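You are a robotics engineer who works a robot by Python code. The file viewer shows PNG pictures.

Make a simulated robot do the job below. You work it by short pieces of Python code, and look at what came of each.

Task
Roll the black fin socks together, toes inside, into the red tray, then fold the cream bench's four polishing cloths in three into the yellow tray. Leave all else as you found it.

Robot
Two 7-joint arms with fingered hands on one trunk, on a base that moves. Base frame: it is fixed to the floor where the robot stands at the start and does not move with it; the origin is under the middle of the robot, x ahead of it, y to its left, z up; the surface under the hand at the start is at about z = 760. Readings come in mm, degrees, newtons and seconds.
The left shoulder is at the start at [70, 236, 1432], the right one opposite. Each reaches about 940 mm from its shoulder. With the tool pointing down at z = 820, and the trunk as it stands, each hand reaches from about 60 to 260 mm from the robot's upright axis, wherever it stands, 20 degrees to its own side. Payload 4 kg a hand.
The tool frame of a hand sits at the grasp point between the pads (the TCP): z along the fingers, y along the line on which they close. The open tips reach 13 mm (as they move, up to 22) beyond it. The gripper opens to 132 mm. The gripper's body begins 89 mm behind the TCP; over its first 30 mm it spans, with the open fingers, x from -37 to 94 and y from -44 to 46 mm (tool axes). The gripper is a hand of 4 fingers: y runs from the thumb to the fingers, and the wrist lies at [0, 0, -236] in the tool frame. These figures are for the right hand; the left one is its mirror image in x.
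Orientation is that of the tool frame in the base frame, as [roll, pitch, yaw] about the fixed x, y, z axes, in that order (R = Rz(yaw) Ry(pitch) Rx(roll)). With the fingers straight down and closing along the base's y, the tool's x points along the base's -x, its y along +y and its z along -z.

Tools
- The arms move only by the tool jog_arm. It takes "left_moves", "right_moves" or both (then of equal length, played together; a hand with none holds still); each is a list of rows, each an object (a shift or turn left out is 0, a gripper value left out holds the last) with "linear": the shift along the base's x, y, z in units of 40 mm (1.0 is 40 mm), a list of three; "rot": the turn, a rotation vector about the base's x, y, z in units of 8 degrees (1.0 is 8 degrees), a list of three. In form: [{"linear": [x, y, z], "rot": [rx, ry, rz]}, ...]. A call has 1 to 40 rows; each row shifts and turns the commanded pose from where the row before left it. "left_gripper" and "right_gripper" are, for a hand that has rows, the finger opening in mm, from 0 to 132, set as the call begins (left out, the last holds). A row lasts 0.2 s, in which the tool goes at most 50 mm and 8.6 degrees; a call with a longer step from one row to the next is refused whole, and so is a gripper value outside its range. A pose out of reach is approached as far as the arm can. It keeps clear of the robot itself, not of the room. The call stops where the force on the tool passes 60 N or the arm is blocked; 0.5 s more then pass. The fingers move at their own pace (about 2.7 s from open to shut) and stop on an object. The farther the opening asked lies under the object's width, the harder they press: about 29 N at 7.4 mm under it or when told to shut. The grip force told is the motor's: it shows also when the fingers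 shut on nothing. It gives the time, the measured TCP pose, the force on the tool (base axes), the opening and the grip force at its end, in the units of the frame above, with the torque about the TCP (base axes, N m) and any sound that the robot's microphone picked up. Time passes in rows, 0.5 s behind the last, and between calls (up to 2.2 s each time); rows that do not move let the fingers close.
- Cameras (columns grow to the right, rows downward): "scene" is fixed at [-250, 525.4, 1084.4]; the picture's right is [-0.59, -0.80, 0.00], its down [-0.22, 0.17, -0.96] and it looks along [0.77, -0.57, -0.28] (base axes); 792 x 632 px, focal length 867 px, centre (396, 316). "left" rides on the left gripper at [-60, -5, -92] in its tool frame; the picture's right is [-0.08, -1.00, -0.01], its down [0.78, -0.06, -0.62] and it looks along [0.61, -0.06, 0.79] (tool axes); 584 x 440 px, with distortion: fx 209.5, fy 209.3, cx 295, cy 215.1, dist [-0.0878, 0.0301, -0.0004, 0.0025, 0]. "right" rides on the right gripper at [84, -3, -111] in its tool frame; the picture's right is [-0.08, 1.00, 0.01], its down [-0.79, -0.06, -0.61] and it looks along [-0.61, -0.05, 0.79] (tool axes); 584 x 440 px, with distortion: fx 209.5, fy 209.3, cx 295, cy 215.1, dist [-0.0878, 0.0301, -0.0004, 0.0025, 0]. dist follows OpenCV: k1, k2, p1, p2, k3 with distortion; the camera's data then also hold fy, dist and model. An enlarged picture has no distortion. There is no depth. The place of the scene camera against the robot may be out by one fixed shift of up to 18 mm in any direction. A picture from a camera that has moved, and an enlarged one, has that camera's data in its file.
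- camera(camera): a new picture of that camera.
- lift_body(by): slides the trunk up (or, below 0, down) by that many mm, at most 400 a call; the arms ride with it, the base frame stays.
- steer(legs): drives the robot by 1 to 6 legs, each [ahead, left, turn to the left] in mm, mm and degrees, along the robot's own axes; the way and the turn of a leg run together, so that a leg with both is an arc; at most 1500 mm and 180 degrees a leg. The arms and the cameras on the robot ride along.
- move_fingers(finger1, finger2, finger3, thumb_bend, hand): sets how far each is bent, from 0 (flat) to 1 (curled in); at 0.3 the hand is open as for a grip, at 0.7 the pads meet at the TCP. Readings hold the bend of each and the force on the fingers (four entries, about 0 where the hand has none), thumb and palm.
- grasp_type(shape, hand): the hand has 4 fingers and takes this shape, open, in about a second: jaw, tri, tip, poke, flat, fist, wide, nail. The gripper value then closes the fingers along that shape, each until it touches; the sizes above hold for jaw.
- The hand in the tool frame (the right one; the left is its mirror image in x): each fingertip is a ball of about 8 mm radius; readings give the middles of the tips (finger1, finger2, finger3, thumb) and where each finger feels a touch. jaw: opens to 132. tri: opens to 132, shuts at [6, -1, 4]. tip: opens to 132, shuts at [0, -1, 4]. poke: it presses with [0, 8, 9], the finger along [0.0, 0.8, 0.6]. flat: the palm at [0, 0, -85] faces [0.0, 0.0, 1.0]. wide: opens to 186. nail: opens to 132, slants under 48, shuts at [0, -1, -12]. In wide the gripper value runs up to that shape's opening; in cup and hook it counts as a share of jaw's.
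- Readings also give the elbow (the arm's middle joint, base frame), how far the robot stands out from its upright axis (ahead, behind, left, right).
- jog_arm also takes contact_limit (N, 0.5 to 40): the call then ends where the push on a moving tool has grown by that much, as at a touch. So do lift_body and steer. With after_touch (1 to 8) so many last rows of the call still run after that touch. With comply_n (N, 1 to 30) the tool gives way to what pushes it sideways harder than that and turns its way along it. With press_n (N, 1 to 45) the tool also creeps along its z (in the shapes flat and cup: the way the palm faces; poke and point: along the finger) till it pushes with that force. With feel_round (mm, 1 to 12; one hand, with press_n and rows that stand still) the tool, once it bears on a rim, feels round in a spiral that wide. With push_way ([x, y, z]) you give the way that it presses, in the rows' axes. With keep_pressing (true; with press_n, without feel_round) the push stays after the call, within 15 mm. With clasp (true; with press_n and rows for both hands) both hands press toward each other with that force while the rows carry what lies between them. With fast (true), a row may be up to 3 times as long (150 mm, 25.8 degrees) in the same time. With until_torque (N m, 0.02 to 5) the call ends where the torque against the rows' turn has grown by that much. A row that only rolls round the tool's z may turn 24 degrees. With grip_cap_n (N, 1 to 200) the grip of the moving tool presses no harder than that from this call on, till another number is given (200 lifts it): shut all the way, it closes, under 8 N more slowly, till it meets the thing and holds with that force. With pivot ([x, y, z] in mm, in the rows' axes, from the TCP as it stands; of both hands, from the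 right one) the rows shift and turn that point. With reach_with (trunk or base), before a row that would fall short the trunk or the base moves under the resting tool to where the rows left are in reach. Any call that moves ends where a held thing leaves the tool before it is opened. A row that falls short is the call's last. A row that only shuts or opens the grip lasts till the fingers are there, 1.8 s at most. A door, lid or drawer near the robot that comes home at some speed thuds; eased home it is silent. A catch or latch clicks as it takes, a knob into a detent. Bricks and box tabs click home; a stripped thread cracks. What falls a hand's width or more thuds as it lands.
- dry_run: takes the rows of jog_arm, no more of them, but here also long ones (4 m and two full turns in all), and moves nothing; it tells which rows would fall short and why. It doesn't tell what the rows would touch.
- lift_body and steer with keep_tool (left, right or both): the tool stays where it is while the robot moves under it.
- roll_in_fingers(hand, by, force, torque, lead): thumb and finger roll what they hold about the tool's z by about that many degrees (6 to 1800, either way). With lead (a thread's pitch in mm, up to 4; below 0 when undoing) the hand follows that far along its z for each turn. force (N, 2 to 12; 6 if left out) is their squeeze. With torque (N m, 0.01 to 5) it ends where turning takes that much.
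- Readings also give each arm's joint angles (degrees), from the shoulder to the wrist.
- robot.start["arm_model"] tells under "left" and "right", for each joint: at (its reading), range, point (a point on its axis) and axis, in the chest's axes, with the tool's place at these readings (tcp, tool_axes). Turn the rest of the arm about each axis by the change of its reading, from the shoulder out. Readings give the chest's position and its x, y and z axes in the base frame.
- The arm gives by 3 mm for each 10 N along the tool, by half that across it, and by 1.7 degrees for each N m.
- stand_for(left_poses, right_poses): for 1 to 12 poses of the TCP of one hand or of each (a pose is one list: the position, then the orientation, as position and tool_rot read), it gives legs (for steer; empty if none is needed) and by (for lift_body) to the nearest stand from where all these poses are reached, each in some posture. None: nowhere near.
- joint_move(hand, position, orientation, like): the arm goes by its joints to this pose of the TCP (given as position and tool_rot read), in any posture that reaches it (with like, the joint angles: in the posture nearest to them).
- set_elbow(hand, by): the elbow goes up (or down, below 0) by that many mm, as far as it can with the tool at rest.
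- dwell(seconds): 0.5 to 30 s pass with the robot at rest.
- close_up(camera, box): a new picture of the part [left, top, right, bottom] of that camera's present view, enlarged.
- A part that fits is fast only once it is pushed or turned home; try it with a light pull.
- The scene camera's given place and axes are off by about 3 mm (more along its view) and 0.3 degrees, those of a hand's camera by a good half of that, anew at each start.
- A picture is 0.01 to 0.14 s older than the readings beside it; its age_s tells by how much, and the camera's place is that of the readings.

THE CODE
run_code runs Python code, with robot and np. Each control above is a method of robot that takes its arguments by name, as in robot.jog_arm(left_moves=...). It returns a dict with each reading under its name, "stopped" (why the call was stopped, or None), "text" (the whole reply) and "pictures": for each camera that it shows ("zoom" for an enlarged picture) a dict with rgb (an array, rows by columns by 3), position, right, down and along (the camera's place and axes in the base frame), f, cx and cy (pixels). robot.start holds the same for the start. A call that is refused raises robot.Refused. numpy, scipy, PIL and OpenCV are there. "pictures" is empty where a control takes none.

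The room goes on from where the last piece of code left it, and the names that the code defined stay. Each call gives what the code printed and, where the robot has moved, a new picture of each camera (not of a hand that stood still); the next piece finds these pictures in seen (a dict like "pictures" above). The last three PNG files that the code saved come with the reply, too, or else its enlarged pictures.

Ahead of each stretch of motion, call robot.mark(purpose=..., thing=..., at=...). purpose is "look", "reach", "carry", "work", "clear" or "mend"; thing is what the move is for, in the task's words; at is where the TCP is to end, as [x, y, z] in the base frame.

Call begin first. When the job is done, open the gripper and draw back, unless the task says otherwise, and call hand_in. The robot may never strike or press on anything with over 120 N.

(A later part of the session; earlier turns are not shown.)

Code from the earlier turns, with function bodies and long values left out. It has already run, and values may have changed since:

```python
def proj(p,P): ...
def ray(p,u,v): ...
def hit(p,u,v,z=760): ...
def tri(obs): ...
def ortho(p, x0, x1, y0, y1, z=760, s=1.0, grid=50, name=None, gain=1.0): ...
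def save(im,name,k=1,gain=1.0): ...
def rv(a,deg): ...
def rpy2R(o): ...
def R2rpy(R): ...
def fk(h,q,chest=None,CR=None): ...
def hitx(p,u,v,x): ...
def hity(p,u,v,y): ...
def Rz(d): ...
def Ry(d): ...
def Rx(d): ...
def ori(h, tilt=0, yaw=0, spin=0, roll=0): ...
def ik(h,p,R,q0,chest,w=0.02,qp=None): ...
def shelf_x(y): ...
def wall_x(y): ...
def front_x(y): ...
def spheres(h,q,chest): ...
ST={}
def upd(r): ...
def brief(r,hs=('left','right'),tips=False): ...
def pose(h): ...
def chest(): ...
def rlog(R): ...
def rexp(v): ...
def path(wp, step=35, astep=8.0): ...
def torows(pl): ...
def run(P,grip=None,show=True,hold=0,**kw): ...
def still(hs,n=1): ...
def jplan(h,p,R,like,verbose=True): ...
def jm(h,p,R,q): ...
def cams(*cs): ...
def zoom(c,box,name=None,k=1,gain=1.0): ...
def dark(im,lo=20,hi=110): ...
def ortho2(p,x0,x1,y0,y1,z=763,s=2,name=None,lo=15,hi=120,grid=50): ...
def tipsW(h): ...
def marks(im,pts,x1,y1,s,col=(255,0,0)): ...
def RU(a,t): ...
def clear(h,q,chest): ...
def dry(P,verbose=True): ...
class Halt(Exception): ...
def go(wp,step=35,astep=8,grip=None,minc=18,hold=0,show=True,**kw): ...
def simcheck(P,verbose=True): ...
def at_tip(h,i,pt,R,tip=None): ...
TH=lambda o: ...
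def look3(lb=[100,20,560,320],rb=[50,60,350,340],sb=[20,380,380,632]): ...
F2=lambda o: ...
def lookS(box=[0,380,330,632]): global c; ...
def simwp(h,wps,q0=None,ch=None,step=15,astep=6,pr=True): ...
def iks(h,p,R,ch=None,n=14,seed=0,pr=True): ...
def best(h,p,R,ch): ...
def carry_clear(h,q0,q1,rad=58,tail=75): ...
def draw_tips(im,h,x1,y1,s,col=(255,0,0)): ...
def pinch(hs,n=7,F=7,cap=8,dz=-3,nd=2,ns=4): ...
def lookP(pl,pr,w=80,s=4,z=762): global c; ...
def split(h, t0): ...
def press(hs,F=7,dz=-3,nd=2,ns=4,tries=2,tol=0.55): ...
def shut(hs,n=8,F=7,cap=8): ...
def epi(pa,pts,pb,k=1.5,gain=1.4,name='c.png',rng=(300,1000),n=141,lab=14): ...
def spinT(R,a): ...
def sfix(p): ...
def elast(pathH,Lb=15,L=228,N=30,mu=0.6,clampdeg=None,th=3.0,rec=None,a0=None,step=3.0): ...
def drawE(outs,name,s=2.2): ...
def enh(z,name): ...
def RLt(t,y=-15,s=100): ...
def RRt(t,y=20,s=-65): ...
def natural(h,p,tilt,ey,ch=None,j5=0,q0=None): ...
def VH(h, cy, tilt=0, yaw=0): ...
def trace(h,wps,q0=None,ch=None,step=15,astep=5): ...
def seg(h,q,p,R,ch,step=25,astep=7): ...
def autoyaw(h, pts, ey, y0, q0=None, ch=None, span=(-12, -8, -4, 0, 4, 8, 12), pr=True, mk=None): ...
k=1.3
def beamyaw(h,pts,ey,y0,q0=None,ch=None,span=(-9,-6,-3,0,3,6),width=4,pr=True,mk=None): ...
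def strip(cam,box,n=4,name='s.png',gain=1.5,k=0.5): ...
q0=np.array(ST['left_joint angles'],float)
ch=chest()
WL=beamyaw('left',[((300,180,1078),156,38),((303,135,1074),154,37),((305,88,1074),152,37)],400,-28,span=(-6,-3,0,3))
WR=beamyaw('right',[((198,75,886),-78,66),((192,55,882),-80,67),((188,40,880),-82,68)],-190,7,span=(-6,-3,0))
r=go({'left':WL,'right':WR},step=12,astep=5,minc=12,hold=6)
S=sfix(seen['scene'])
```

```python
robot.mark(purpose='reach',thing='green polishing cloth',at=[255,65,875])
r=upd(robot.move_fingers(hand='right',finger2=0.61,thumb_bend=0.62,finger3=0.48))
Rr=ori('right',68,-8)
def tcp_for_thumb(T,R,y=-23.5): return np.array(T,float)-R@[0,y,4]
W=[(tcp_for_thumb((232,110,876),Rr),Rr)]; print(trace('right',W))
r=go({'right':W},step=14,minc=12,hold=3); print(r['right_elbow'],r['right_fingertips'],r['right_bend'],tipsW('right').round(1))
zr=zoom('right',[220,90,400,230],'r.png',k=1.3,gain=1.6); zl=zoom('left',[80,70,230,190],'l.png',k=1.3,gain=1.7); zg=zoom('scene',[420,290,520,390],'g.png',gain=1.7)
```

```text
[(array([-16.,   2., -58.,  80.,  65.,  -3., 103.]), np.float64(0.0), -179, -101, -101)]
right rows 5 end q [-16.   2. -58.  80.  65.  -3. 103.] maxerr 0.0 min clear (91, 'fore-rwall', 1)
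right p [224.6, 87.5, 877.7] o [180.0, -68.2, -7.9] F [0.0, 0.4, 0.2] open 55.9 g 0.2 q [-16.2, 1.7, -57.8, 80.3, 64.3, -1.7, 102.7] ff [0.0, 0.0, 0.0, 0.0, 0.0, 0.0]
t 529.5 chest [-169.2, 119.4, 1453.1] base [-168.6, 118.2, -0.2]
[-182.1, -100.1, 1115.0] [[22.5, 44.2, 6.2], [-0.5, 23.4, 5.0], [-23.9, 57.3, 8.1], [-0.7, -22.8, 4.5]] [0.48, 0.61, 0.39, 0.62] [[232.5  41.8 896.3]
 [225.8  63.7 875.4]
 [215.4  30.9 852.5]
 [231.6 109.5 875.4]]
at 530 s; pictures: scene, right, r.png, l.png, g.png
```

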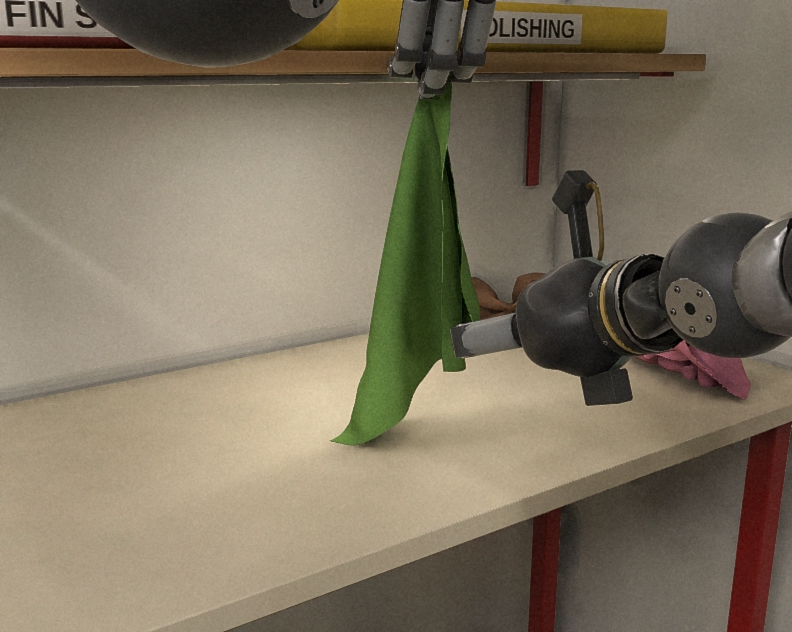

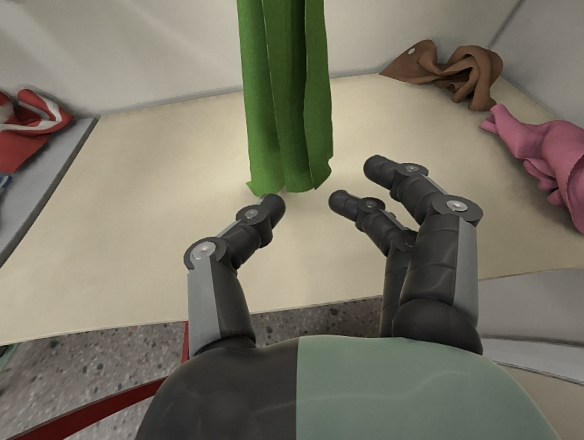

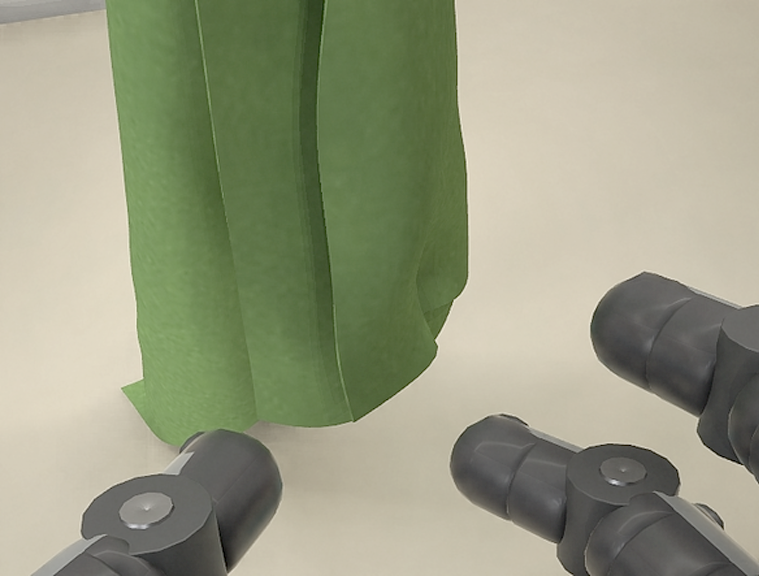

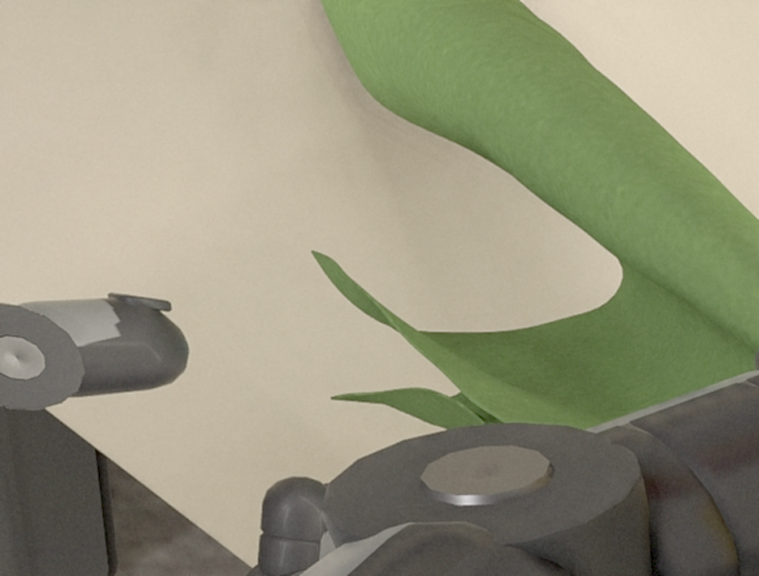

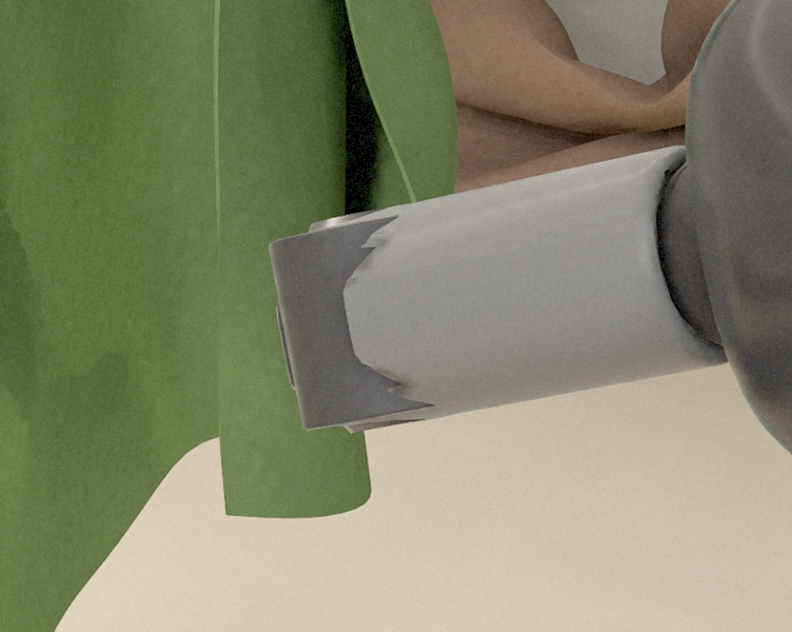

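```python
X,e=tri([(zr,353/k,421/k),(zl,331/k,398/k)]); T,e2=tri([(zr,232/k,478/k),(zl,150/k,352/k)]); p,R=pose('right')
print('K',X,e,R.T@(X-p)); print('thumb',T,e2,R.T@(T-p))
print('low edge',hit(zr,437/k,348/k,X[2]-4),'up edge',tri([(zr,333/k,300/k),(zl,420/k,390/k)]))
ortho(robot.camera(camera='left')['pictures']['left'],200,320,30,150,z=870,s=5,grid=20,gain=1.5,name='o.png')
```

```text
K [244.7  83.9 871.2] [2.6063061056968158, 2.6063061056968455] [ 1.6  0.8 21.4]
thumb [228.7 109.5 881.7] [0.2677083453751475, 0.26770834537513805] [  4.1 -22.4  -0.5]
low edge [260.9  66.2 867.2] up edge (array([261.9,  81.9, 886.8]), [4.835444180260785, 4.835444180260761])
at 530 s; pictures: o.png
```

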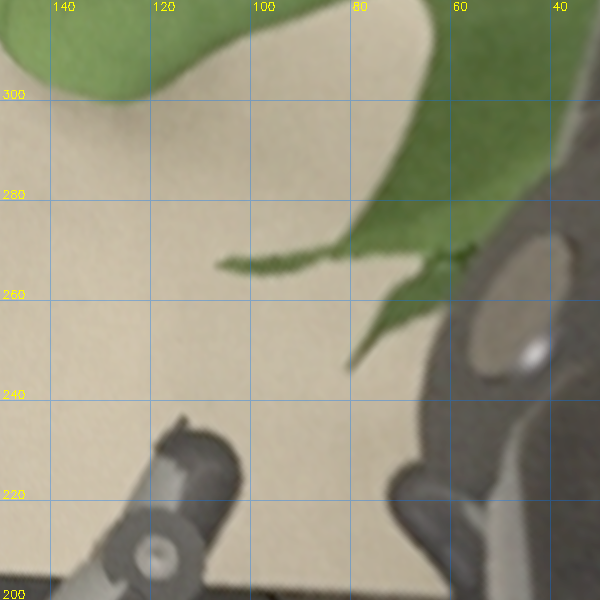

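```python
r=go({'right':[(tcp_for_thumb((249,98,875),Rr),None),(tcp_for_thumb((264,84,874),Rr),None)]},step=9,minc=12,hold=1,show=False)
zr0=zoom('right',[230,110,400,240],'r0.png',k=1.3,gain=1.6); zl0=zoom('left',[90,80,220,180],'l0.png',k=1.3,gain=1.7)
r=upd(robot.move_fingers(hand='right',finger2=0.76,thumb_bend=0.71)); r=upd(robot.dwell(seconds=1.2)); brief(r,['right'],tips=True)
zr=zoom('right',[230,110,400,240],'r.png',k=1.3,gain=1.6)
```

```text
right p [256.8, 60.9, 874.8] o [180.0, -68.2, -7.8] F [-0.2, 0.2, 0.6] open 43.6 g 0.0 q [-13.1, 4.9, -56.2, 81.2, 61.7, -5.2, 104.5] ff [0.1, 0.1, 0.0, 0.1, 0.1, 0.0]
   tips [[22.5, 44.2, 6.2], [0.1, 7.4, 0.7], [-23.9, 57.3, 8.1], [0.0, -10.9, 2.4]] [0.48, 0.71, 0.39, 0.7] fingers
t 534.2 chest [-168.8, 119.3, 1453.7] base [-168.6, 118.2, -0.2]
at 534 s; pictures: scene, right, r0.png, l0.png, r.png
```

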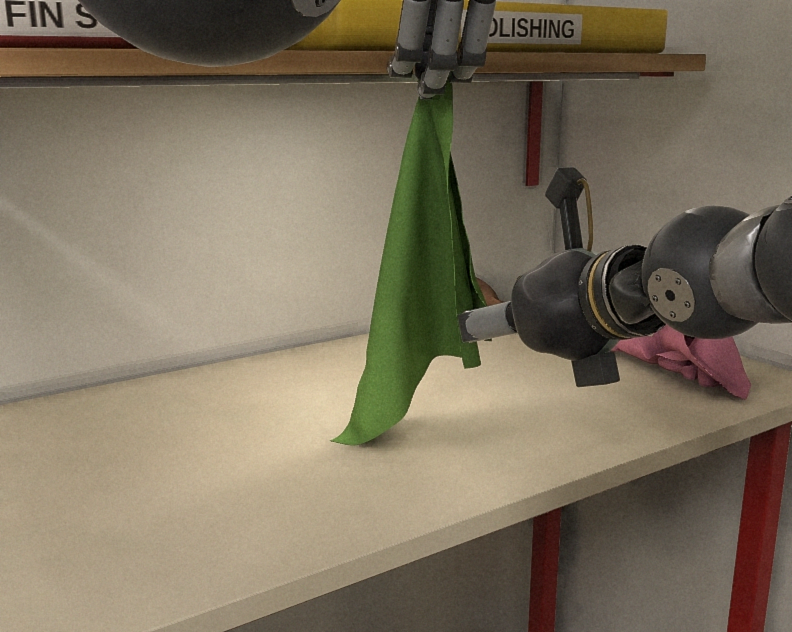

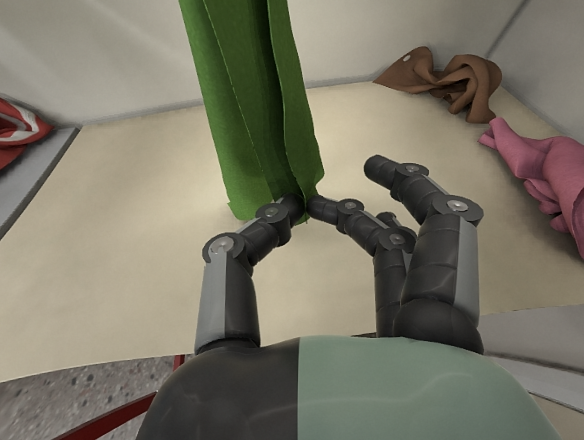

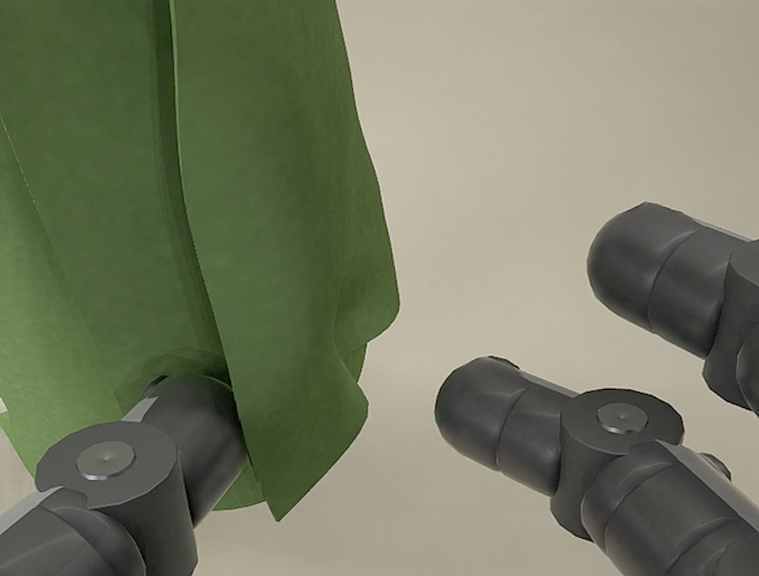

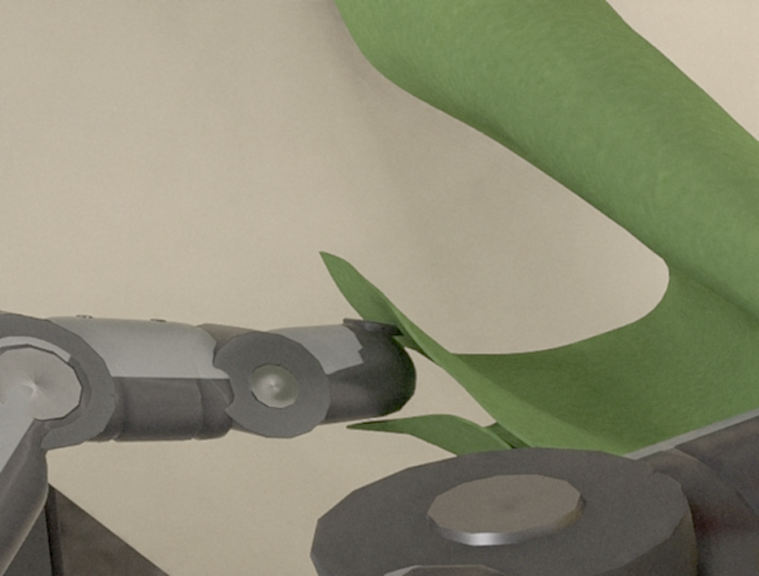

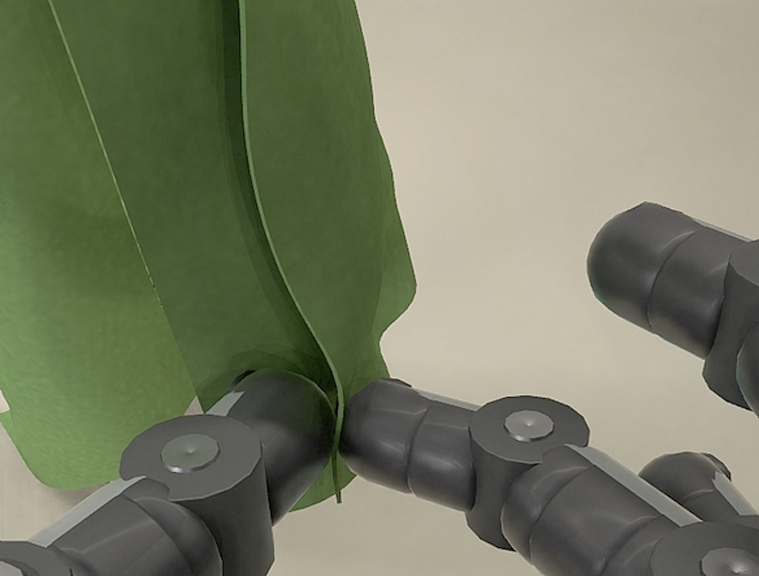

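```python
PR=[((262,45,905),-80,65),((270,30,945),-60,61),((277,22,990),-38,57),((283,20,1035),-15,54)]
PL=[((302,135,1075),118,42),((298,180,1068),80,47),((294,212,1055),42,51),((290,226,1038),5,54)]
WR=beamyaw('right',PR,-190,-8,span=(-3,0,3,6,9,12)); WL=beamyaw('left',PL,400,-25,span=(-6,-3,0,3,6))
for (a,A),(b,B) in zip(WR,WL): print(round(np.linalg.norm(np.array(b)+B@[0,6,5]-a-A@[0,-2,2])))
pR,RR=pose('right'); pL,RL=pose('left'); print(np.linalg.norm(pL+RL@[0,6,5]-pR-RR@[0,-2,2]))
r=upd(robot.dwell(seconds=0.5)); brief(r,['right'],tips=True)
```

```text
right [262.  45. 905.] 65 -2 [-12.  15. -59.  95.  58. -15.  89.] 0.0 -180 -151 -180 (90, 'fore-rwall')
right [270.  30. 945.] 61 -5 [-10.  17. -60. 105.  65. -27.  59.] 0.0 -192 -187 -192 (78, 'fore-rwall')
right [277.  22. 990.] 57 -5 [ -7.  18. -61. 115.  71. -37.  27.] 0.0 -200 -197 -200 (70, 'fore-rwall')
right [ 283.   20. 1035.] 54 -5 [ -4.  15. -60. 123.  80. -45. -10.] 0.0 -197 -183 -183 (87, 'fore-rwall')
left [ 302.  135. 1075.] 42 -28 [ -9.   2. -34. 128.  26. -76. 123.] 0.0 352 407 352 (75, 'cam-tray')
left [ 298.  180. 1068.] 47 -25 [-18.   4. -19. 132.  -8. -67. 107.] 0.0 355 371 371 (83, 'fore-scenecam')
left [ 294.  212. 1055.] 51 -31 [-17.  18. -10. 131. -35. -52. 103.] 0.0 381 457 457 (25, 'fore-scenecam')
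left [ 290.  226. 1038.] 54 -25 [-22.  25. -19. 130.  -9. -46.  50.] 0.0 464 491 491 (2, 'fore-scenecam')
192
197
204
206
198.5575942532491
right p [256.8, 60.9, 874.8] o [180.0, -68.2, -7.8] F [-0.1, 0.3, 0.5] open 43.7 g 0.0 q [-13.1, 4.9, -56.2, 81.2, 61.7, -5.2, 104.5] ff [0.1, 0.0, 0.1, 0.1, 0.1, 0.0]
   tips [[22.5, 44.2, 6.2], [0.1, 7.4, 0.7], [-23.9, 57.3, 8.1], [0.0, -10.9, 2.4]] [0.48, 0.71, 0.39, 0.7] fingers
t 537.4 chest [-168.8, 119.3, 1453.7] base [-168.6, 118.2, -0.2]
at 537 s; pictures: scene
```

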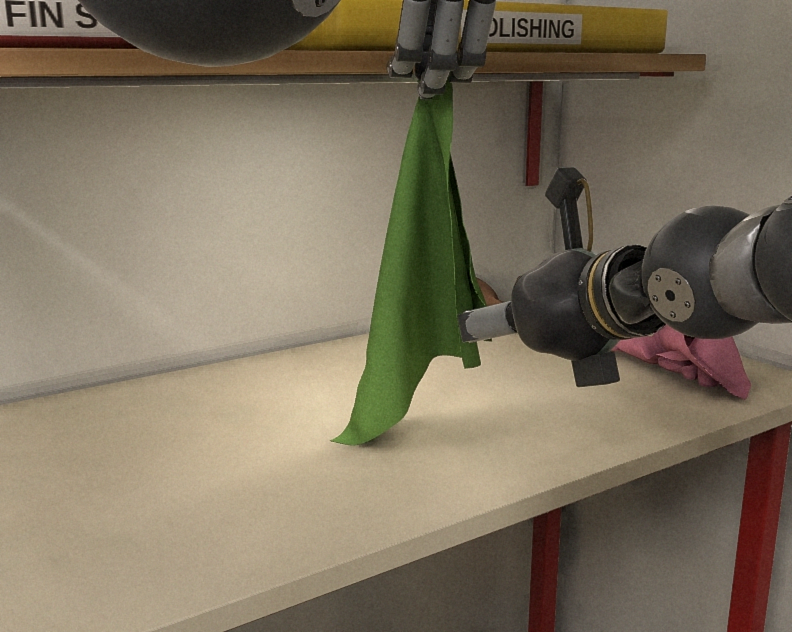

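```python
WL=beamyaw('left',[((302,90,1070),115,41),((299,92,1066),78,45),((296,94,1062),40,49),((294,96,1058),4,52)],390,-25,span=(-6,-3,0,3))
robot.mark(purpose='work',thing='green polishing cloth',at=[283,-106,1055])
r=go({'left':WL},step=18,astep=8.4,minc=12); print(r['left_elbow'])
pL,RL=pose('left'); HL=pL+RL@[0,6,5]
pT=np.array((283,-104,1050.)); q,y,e,el=natural('right',pT,52,-185); RRn=VH('right',-12,52,y); q1=jplan('right',pT,RRn,np.r_[q[:6],10]); print(y,e)
q0=np.array(ST['right_joint angles'])
for s in np.linspace(0,1,9):
    tt,TR_,pts,_=fk('right',q0+(q1-q0)*s,chest()); print(tt.round(),round(np.linalg.norm(HL-tt-TR_@[0,-2,2])),pts[3].round(),'tips x',max(round((tt+TR_@np.array(f))[0]) for f in ST['right_fingertips']))
```

```text
left [ 302.   90. 1070.] 41 -28 [  4.  10. -50. 123.  34. -78. 132.] 0.0 393 405 393 (70, 'cam-tray')
left [ 299.   92. 1066.] 45 -34 [ -9.   4. -31. 125.  -2. -71. 111.] 0.0 361 387 361 (78, 'cam-tray')
left [ 296.   94. 1062.] 49 -40 [ -8.   9. -24. 125. -31. -62. 102.] 0.0 363 394 394 (97, 'fore-scenecam')
left [ 294.   96. 1058.] 52 -40 [ -2.  22. -35. 125. -20. -55.  73.] 0.0 412 468 468 (87, 'fore-scenecam')
left rows 20 end q [ -2.  22. -35. 125. -20. -55.  72.] maxerr 0.0 min clear (70, 'cam-tray', 4)
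left p [293.4, 95.4, 1058.1] o [137.1, 33.4, 80.7] F [0.3, 0.5, 0.4] open 0.0 g 10.5 q [-4.8, 19.2, -33.0, 125.0, -20.2, -54.9, 68.8] ff [0.0, 0.0, 0.0, 0.1, 0.1, 0.0]
t 542.5 chest [-169.4, 120.2, 1453.7] base [-168.6, 118.2, -0.2]
[-103.0, 453.0, 1119.2]
right q [-32.    8.3  -2.2 135.5  -2.7 -51.1  24.1] err 0.0 0.0 clear (93, 'cam-shelf', np.float64(0.55)) tip zmin 843 arm-arm 53 mid [283.1  42.8 887. ] [303.2   6.1 927.3] [305.4 -45.9 985.9]
3.848448723372211 2.755330450336804e-12
[257.  61. 877.] 190 [-162. -119. 1111.] tips x 265
[270.  54. 878.] 188 [-174. -124. 1113.] tips x 283
[283.  43. 887.] 180 [-185. -129. 1116.] tips x 301
[295.  27. 904.] 169 [-196. -135. 1119.] tips x 317
[303.   6. 927.] 159 [-208. -140. 1123.] tips x 331
[307. -19. 955.] 153 [-220. -146. 1128.] tips x 338
[305. -46. 986.] 158 [-232. -152. 1133.] tips x 339
[ 297.  -75. 1018.] 174 [-244. -158. 1139.] tips x 332
[ 283. -104. 1050.] 199 [-256. -165. 1146.] tips x 322
at 543 s; pictures: scene, left
```

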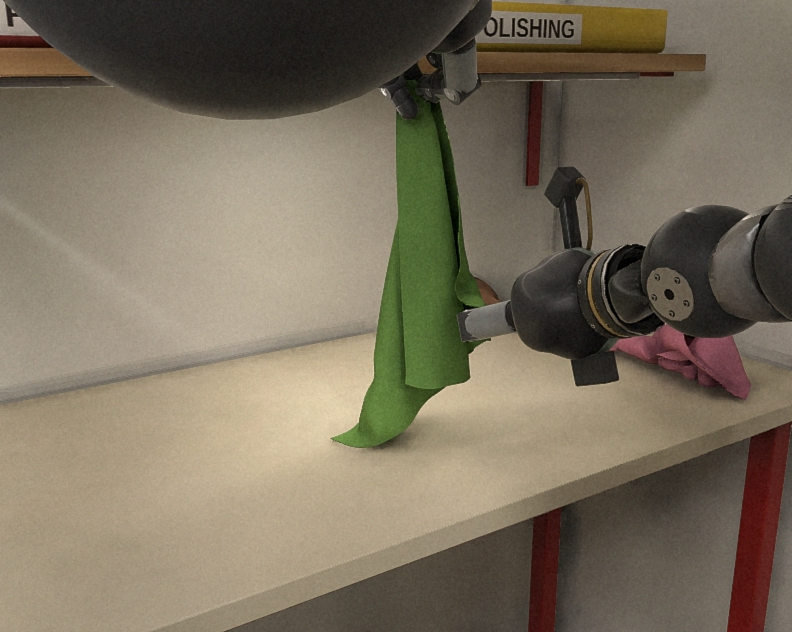

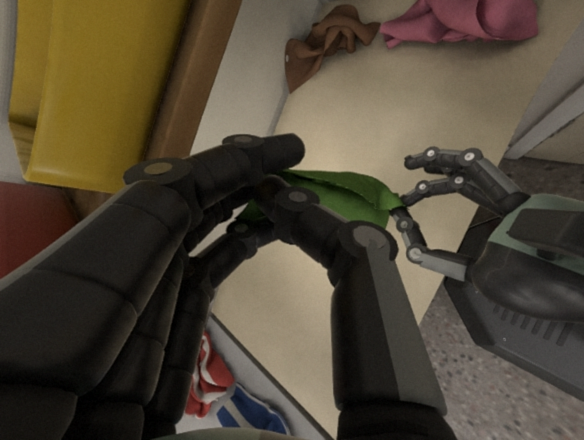

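```python
pT=np.array((283,-107,1054.)); q1=jplan('right',pT,RRn,np.r_[q[:6],20])
try:
    r=jm('right',pT,RRn,q1); print(r['right_elbow'],r['right_fingertips'],r['left_wrist_force'])
    robot.dwell(seconds=1.0)
    zg=zoom('scene',[330,20,730,420],'g.png',gain=1.5)
except robot.Refused as ex: print('refused',ex)
```

```text
right q [-31.8  11.3  -2.8 136.1  -2.3 -51.6  26.8] err 0.0 0.0 clear (88, 'fore-rwall', np.float64(1.0)) tip zmin 843 arm-arm 57 mid [282.6  38.4 886.1] [302.2  -0.3 926.7] [304.5 -51.6 987. ]
right p [282.7, -107.4, 1054.1] o [129.5, -12.5, 83.8] F [-0.1, -0.1, 0.5] open 43.7 g 0.1 q [-31.7, 11.3, -2.8, 136.4, -2.5, -52.3, 27.1] ff [0.0, 0.0, 0.0, 0.0, 0.1, 0.1]
t 547.8 chest [-169.5, 118.9, 1453.4] base [-168.6, 118.2, -0.2]
[-254.1, -182.9, 1147.0] [[22.5, 44.2, 6.2], [0.1, 7.4, 0.7], [-23.9, 57.3, 8.1], [0.0, -10.9, 2.4]] [0.4, 0.2, 0.4]
at 549 s; pictures: scene, right, g.png
```

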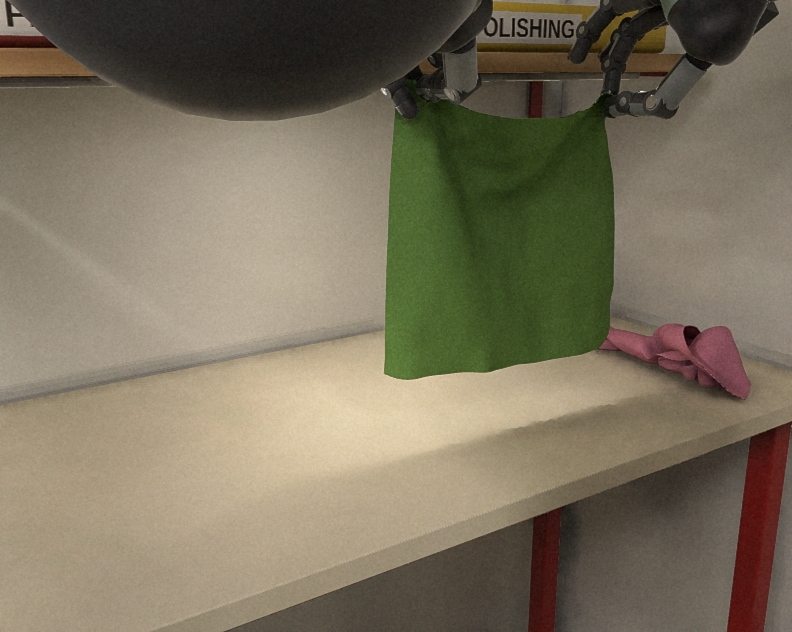

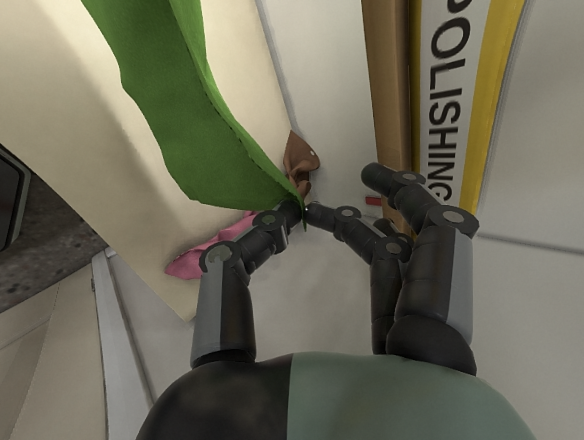

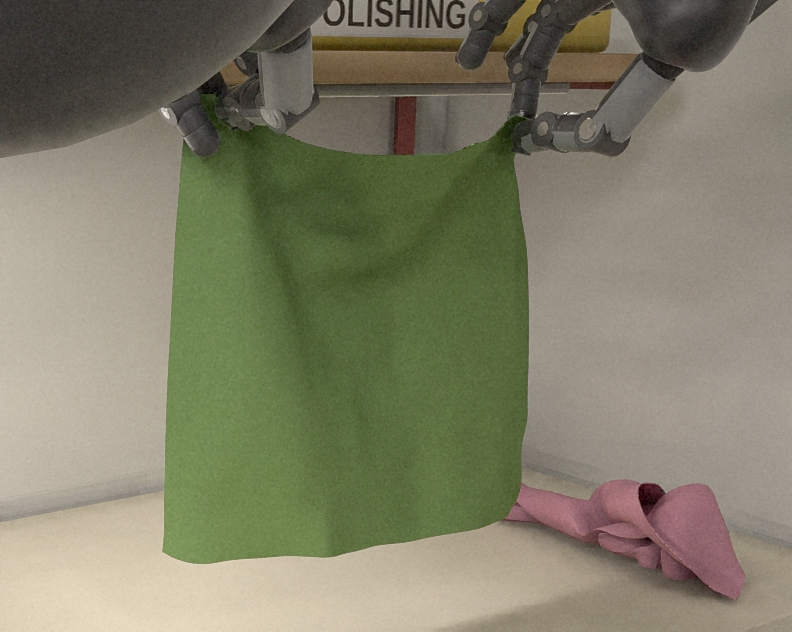

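```python
c=cams('scene','left','right'); S=sfix(c['scene'])
save(np.hstack([c['left']['rgb'],c['right']['rgb']]),'h.png',k=1.3,gain=1.5)
for x in (290,300,310): print(x,hitx(S,384.5,374,x).round(),hitx(S,489,372,x).round(),hitx(S,603,346,x).round())
print(pose('left')[0],pose('right')[0])
pz=[(8,238),(16,222),(55,186),(85,145),(55,138),(5,106),(-6,84),(25,72),(55,48),(69,24)]
outs=[(Lb,elast(pz,Lb,L=226,clampdeg=-135)) for Lb in (13,16,20)]
for Lb,o in outs:
    P=o[-1]; print(Lb,'edge',P[-1].round(),'fold1',P[14:,0].max().round(),'fold2',P[3:16,0].min().round())
drawE(outs,'e.png')
```

```text
290 [290. 141. 843.] [290.  26. 820.] [ 290. -127.  814.]
300 [300. 134. 838.] [300.  17. 815.] [ 300. -139.  809.]
310 [310. 127. 834.] [310.   8. 810.] [ 310. -151.  804.]
[ 294.1   94.6 1058.2] [ 282.7 -107.4 1054.1]
13 edge [11.  1.] fold1 78.0 fold2 5.0
16 edge [11.  1.] fold1 72.0 fold2 -0.0
20 edge [9. 1.] fold1 74.0 fold2 2.0
at 550 s; pictures: h.png, e.png
```

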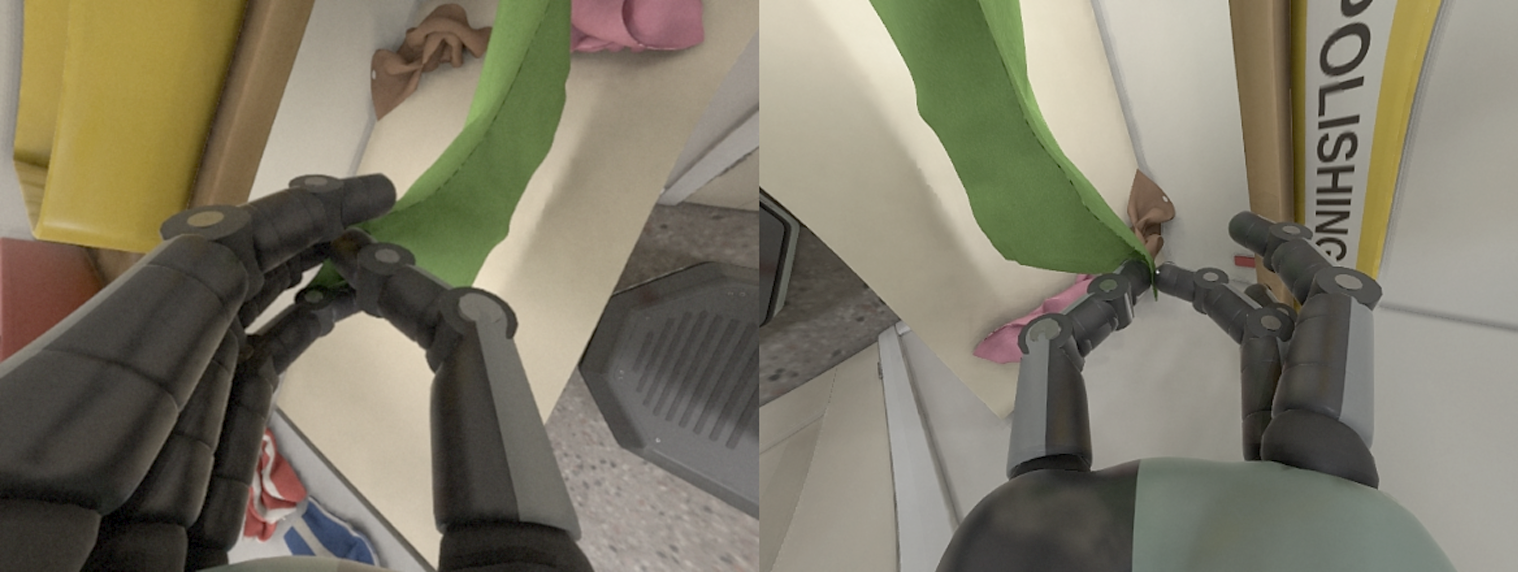

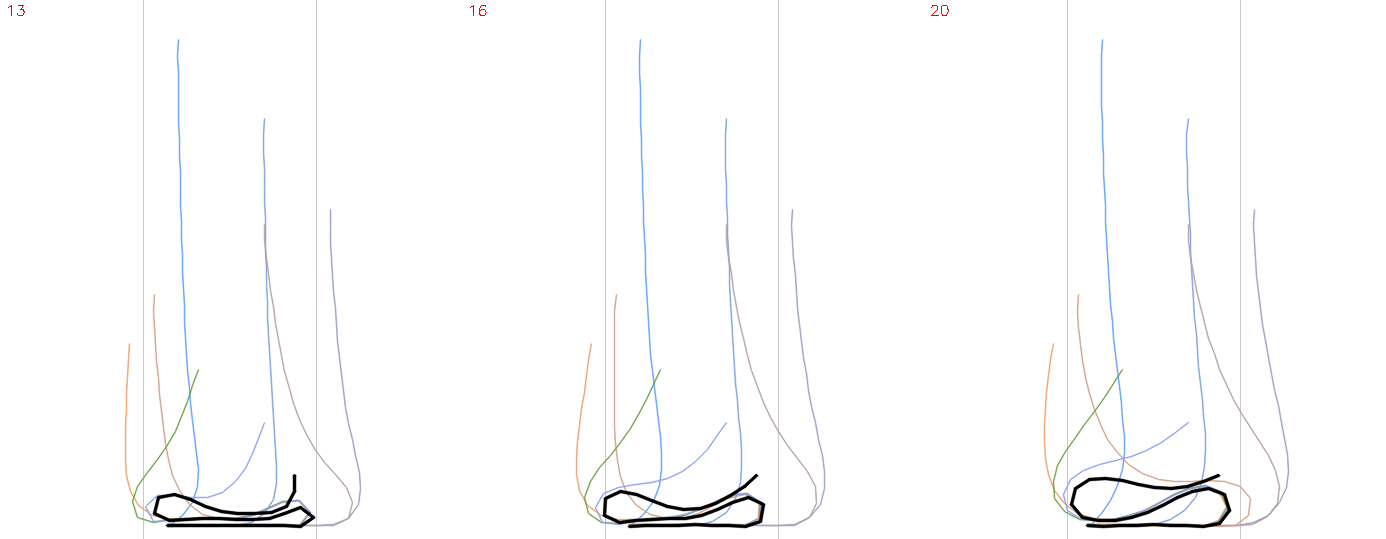

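```python
zg=zoom('scene',[370,270,630,400],'g.png',gain=1.6); zr=zoom('right',[90,30,330,230],'r.png',k=1.3,gain=1.6)
print(tri([(S,489,372),(c['right'],122,81)]))
print(tri([(S,603,346),(c['right'],190,199)]))
print(tri([(S,408,379),(c['left'],390,190)]),tri([(S,489,372),(c['left'],425,112)]))
```

```text
(array([291. ,  29.6, 821.6]), [3.355045901891269, 3.355045901891327])
(array([ 286.6, -126.6,  815.3]), [2.375764941015061, 2.375764941015164])
(array([302. ,  66.8, 818.8]), [32.83336850936808, 32.833368509368185]) (array([295.9, -37.2, 818.6]), [44.89118303432799, 44.89118303432802])
at 550 s; pictures: g.png, r.png
```

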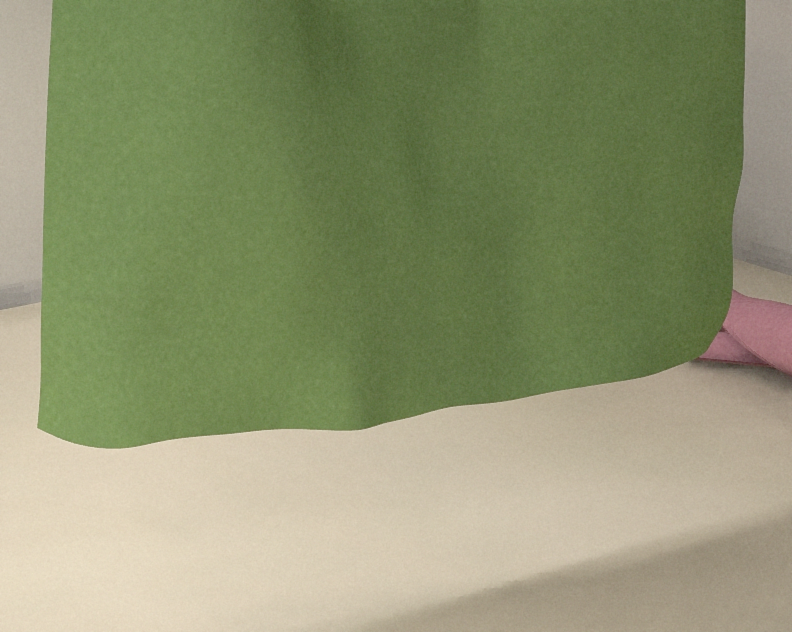

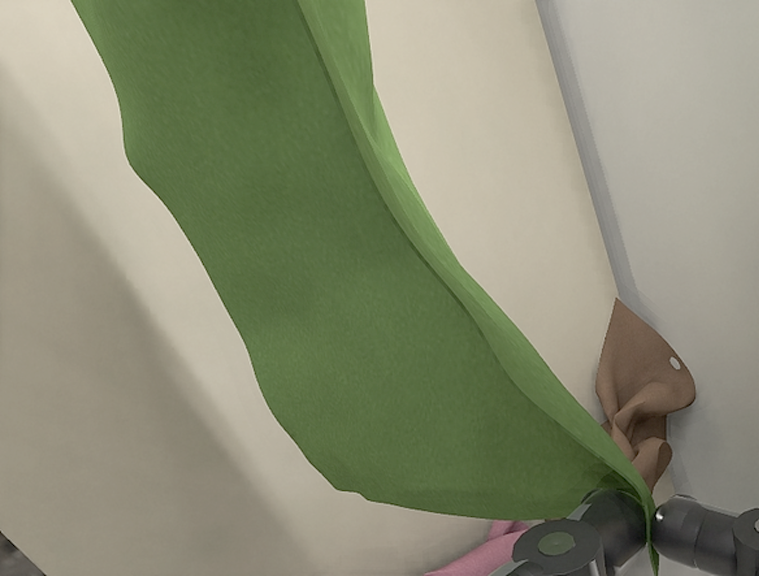

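```python
def zeval(pz,L,Lb=16,name=None):
    o=elast(pz,Lb,L=L,clampdeg=-135); P=o[-1]; print('edge',P[-1,0].round(),'fold1',P[14:,0].max().round(),'fold2',P[3:16,0].min().round(),'hand',P[0].round()); return o
outs=[]
for pz in ([(3,246),(9,228),(50,192),(88,148),(55,143),(12,112),(3,92),(28,76),(57,50),(72,24)],
           [(3,246),(9,228),(50,192),(88,148),(55,140),(15,106),(4,84),(28,72),(57,48),(72,24)],
           [(3,246),(9,228),(50,192),(88,148),(60,135),(20,100),(5,76),(30,68),(57,46),(72,24)]):
    outs.append((16,zeval(pz,234)))
drawE(outs,'e.png')
ch2=chest()+[-75,0,0]
UP=[((250,-108,1120),58),((285,-110,1210),66),((330,-112,1290),74),((400,-114,1355),80),((480,-116,1385),80),((562,-118,1350),72),((480,-118,1252),60),((562,-118,1188),56),((496,-118,1128),36)]
WR=beamyaw('right',[(p,-12,t) for p,t in UP],-190,4,ch=ch2,span=(-6,-3,0,3))
WL=beamyaw('left',[(np.array(p)+[10,212,-6],0,t) for p,t in UP],420,-36,ch=ch2,span=(-3,0,3,6))
```

```text
edge -5.0 fold1 71.0 fold2 2.0 hand [72. 24.]
edge -5.0 fold1 75.0 fold2 8.0 hand [72. 24.]
edge -5.0 fold1 79.0 fold2 11.0 hand [72. 24.]
right [ 250. -108. 1120.] 58 4 [-24.  12.  -1. 139.  -7. -56.  32.] 0.0 -191 -186 -191 (79, 'fore-rwall')
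right [ 285. -110. 1210.] 66 4 [-14.  16.   1. 142. -15. -61.  43.] 0.0 -211 -195 -211 (59, 'fore-rwall')
right [ 330. -112. 1290.] 74 1 [ -1.  14.  -5. 141.   0. -65.  27.] 0.0 -206 -196 -196 (74, 'fore-rwall')
right [ 400. -114. 1355.] 80 1 [ 14.  11.  -3. 131.  -6. -64.  30.] 0.0 -193 -183 -183 (87, 'fore-rwall')
right [ 480. -116. 1385.] 80 -2 [ 28.  15. -11. 117.   4. -64.  26.] 0.0 -200 -192 -200 (70, 'fore-rwall')
right [ 562. -118. 1350.] 72 -5 [ 39.  13. -15.  97.   5. -64.  24.] 0.0 -197 -188 -188 (82, 'fore-rwall')
right [ 480. -118. 1252.] 60 -5 [ 25.  13. -12. 109.   2. -74.  24.] 0.0 -189 -187 -187 (83, 'fore-rwall')
right [ 562. -118. 1188.] 56 -11 [ 36.  14. -23.  85.   8. -66.  26.] 0.0 -195 -188 -188 (62, 'palm-tray')
right [ 496. -118. 1128.] 36 -14 [ 33.   8. -14.  87.   3. -85.  21.] 0.0 -179 -160 -160 (29, 'palm-tray')
left [ 260.  104. 1114.] 58 -30 [  2.  21. -42. 127.   3. -59.  49.] 0.0 455 460 460 (44, 'fore-scenecam')
left [ 295.  102. 1204.] 66 -30 [  8.  17. -35. 130.  -8. -61.  55.] 0.0 440 456 440 (83, 'fore-scenecam')
left [ 340.  100. 1284.] 74 -27 [ 17.  14. -35. 129.  -3. -61.  52.] 0.0 423 436 423 (139, 'fore-scenecam')
left [ 410.   98. 1349.] 80 -24 [ 28.  10. -33. 119.  -3. -59.  50.] 0.0 400 416 400 (191, 'palm-tray')
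left [ 490.   96. 1379.] 80 -18 [ 41.   8. -37. 104.   3. -59.  45.] 0.0 385 395 385 (178, 'palm-wall')
left [ 572.   94. 1344.] 72 -15 [ 49.   2. -34.  83.  -3. -56.  44.] 0.0 349 373 349 (94, 'palm-wall')
left [ 490.   94. 1246.] 60 -12 [ 40.   6. -41.  95.   0. -70.  46.] 0.0 353 370 370 (113, 'palm-tray')
left [ 572.   94. 1182.] 56 -9 [ 48.   0. -40.  69.  -1. -58.  45.] 0.0 335 363 335 (56, 'palm-tray')
left [ 506.   94. 1122.] 36 -3 [ 44.  -5. -34.  69.  -8. -78.  42.] 0.0 304 327 304 (23, 'palm-tray')
at 550 s; pictures: e.png
```

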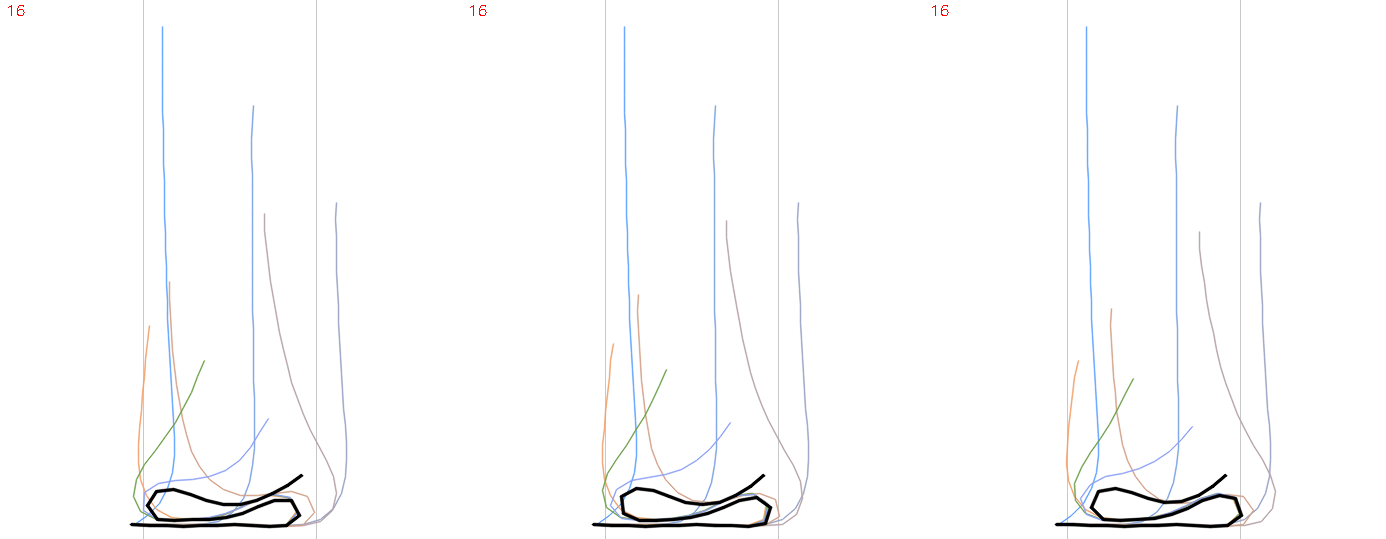

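```python
robot.mark(purpose='carry',thing='green polishing cloth',at=[562,-118,1350])
r=upd(robot.move_fingers(hand='right',finger1=0.6,finger3=0.6))
r=upd(robot.steer(legs=[[-75,0,0]])); brief(r,tips=True); print(r['left_elbow'],r['right_elbow'])
```

```text
left p [217.8, 94.2, 1058.5] o [137.3, 33.1, 80.9] F [0.1, 0.8, 0.5] open 0.0 g 9.9 q [-4.6, 19.0, -33.0, 125.0, -20.4, -55.5, 68.9] ff [0.0, 0.1, 0.0, 0.1, 0.1, 0.1]
   tips [[-22.5, -5.1, 2.8], [-0.6, 14.4, 8.2], [22.7, -2.2, 2.8], [1.1, 3.1, 0.9]] [0.75, 0.65, 0.74, 0.7] jaw
right p [207.1, -107.2, 1055.2] o [128.9, -12.3, 84.0] F [-0.2, 0.6, 0.6] open 26.1 g 0.0 q [-31.9, 11.0, -3.2, 136.4, -1.4, -51.7, 25.6] ff [0.0, 0.0, 0.1, 0.1, 0.1, 0.0]
   tips [[22.9, 24.7, 6.6], [0.1, 7.4, 0.7], [-23.1, 26.3, 6.3], [0.0, -10.9, 2.4]] [0.6, 0.71, 0.58, 0.7] fingers
t 552.9 chest [-245.9, 119.0, 1453.3] base [-244.1, 117.3, 0.1]
[-175.0, 452.0, 1119.1] [-328.9, -181.0, 1147.2]
at 553 s; pictures: scene, right, left
```

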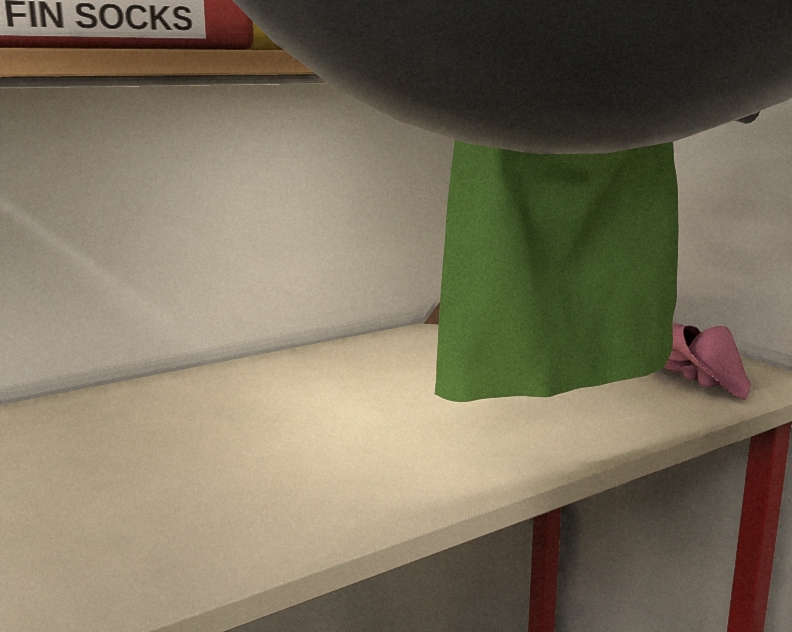

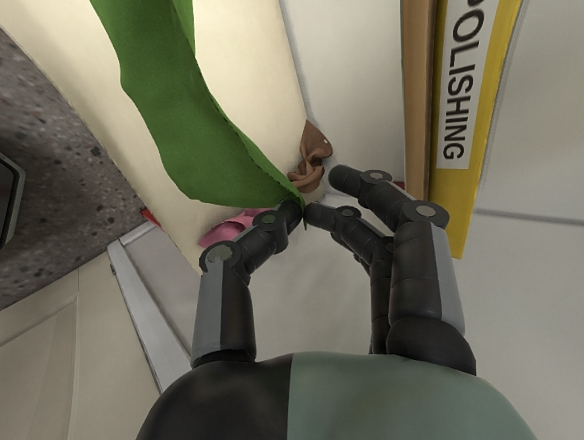

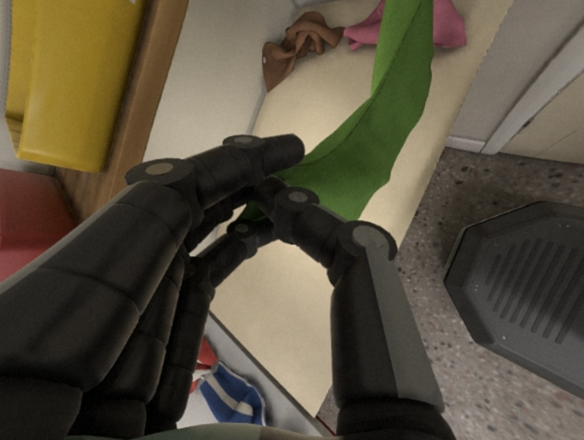

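```python
UP=[((250,-110,1120),58),((285,-113,1210),66),((322,-116,1300),74),((355,-118,1372),80),((430,-120,1388),80),((520,-121,1378),76),((556,-121,1360),73)]
WR=beamyaw('right',[(p,-12,t) for p,t in UP],-190,4,span=(-6,-3,0,3))
WL=beamyaw('left',[(np.array(p)+[10,d,-8],-5,t) for (p,t),d in zip(UP,(206,209,210,210,210,210,210))],420,-37,span=(-3,0,3,6))
r=go({'left':WL,'right':WR},step=[26,26,26,24,22,18,12],astep=6,minc=12,hold=8); print(r['left_elbow'],r['right_elbow'])
c=cams('left','right'); save(np.hstack([c['left']['rgb'],c['right']['rgb']]),'h.png',k=1.35,gain=1.7)
```

```text
right [ 250. -110. 1120.] 58 4 [-24.  13.  -1. 139.  -8. -56.  33.] 0.0 -194 -185 -194 (76, 'fore-rwall')
right [ 285. -113. 1210.] 66 1 [-14.  10.  -3. 142.   2. -62.  22.] 0.0 -191 -176 -176 (94, 'fore-rwall')
right [ 322. -116. 1300.] 74 1 [ -1.  11.   0. 143. -10. -67.  32.] 0.0 -182 -178 -181 (89, 'fore-rwall')
right [ 355. -118. 1372.] 80 1 [ 12.   6.   6. 140. -24. -69.  39.] 0.0 -175 -154 -154 (116, 'fore-rwall')
right [ 430. -120. 1388.] 80 1 [ 22.  10.   0. 126. -17. -67.  36.] 0.0 -174 -164 -174 (96, 'fore-rwall')
right [ 520. -121. 1378.] 76 -2 [ 34.  15. -10. 107.  -5. -64.  33.] 0.0 -201 -187 -201 (69, 'fore-rwall')
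right [ 556. -121. 1360.] 73 -2 [ 38.  13. -11.  99.  -6. -63.  33.] 0.0 -196 -192 -192 (78, 'fore-rwall')
left [ 260.   96. 1112.] 58 -31 [  4.  21. -43. 126.   2. -58.  47.] 0.0 455 462 462 (51, 'fore-scenecam')
left [ 295.   96. 1202.] 66 -31 [  9.  18. -36. 129. -10. -60.  54.] 0.0 445 458 445 (87, 'fore-scenecam')
left [ 332.   94. 1292.] 74 -28 [ 18.  15. -35. 129.  -6. -63.  51.] 0.0 425 440 425 (144, 'fore-scenecam')
left [ 365.   92. 1364.] 80 -25 [ 28.  13. -37. 127.   0. -65.  47.] 0.0 415 421 415 (202, 'fore-scenecam')
left [ 440.   90. 1380.] 80 -19 [ 40.  12. -42. 113.   7. -64.  43.] 0.0 408 413 408 (215, 'palm-tray')
left [ 530.   89. 1370.] 76 -16 [ 47.   6. -38.  94.  -0. -59.  42.] 0.0 370 397 370 (137, 'palm-wall')
left [ 566.   89. 1352.] 73 -13 [ 52.   4. -39.  84.   1. -58.  41.] 0.0 358 365 358 (101, 'palm-wall')
left rows 29 end q [ 52.   4. -39.  84.   1. -58.  41.] maxerr 0.0 min clear (27, 'fore-scenecam', 1)
right rows 29 end q [ 38.  14. -11.  99.  -6. -63.  33.] maxerr 0.0 min clear (68, 'fore-rwall', 25)
arm-arm 38 ('cam', 'cam', 29) start 76
left p [568.2, 89.1, 1350.5] o [107.0, 7.6, 79.3] F [0.3, 0.0, 0.1] open 0.0 g 10.0 q [50.6, 3.7, -38.8, 85.8, 2.1, -58.4, 39.1] ff [0.1, 0.0, 0.0, 0.1, 0.0, 0.0]
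right p [557.9, -120.7, 1359.0] o [107.2, -9.5, 85.0] F [-0.2, -0.1, 0.2] open 26.1 g 0.1 q [37.9, 13.9, -11.1, 100.1, -6.0, -63.1, 33.0] ff [0.1, 0.0, 0.0, 0.0, 0.1, 0.1]
t 563.5 chest [-238.6, 118.5, 1453.5] base [-243.7, 117.3, 0.1]
[110.1, 358.0, 1252.0] [56.9, -194.1, 1206.0]
at 564 s; pictures: scene, right, left, h.png
```

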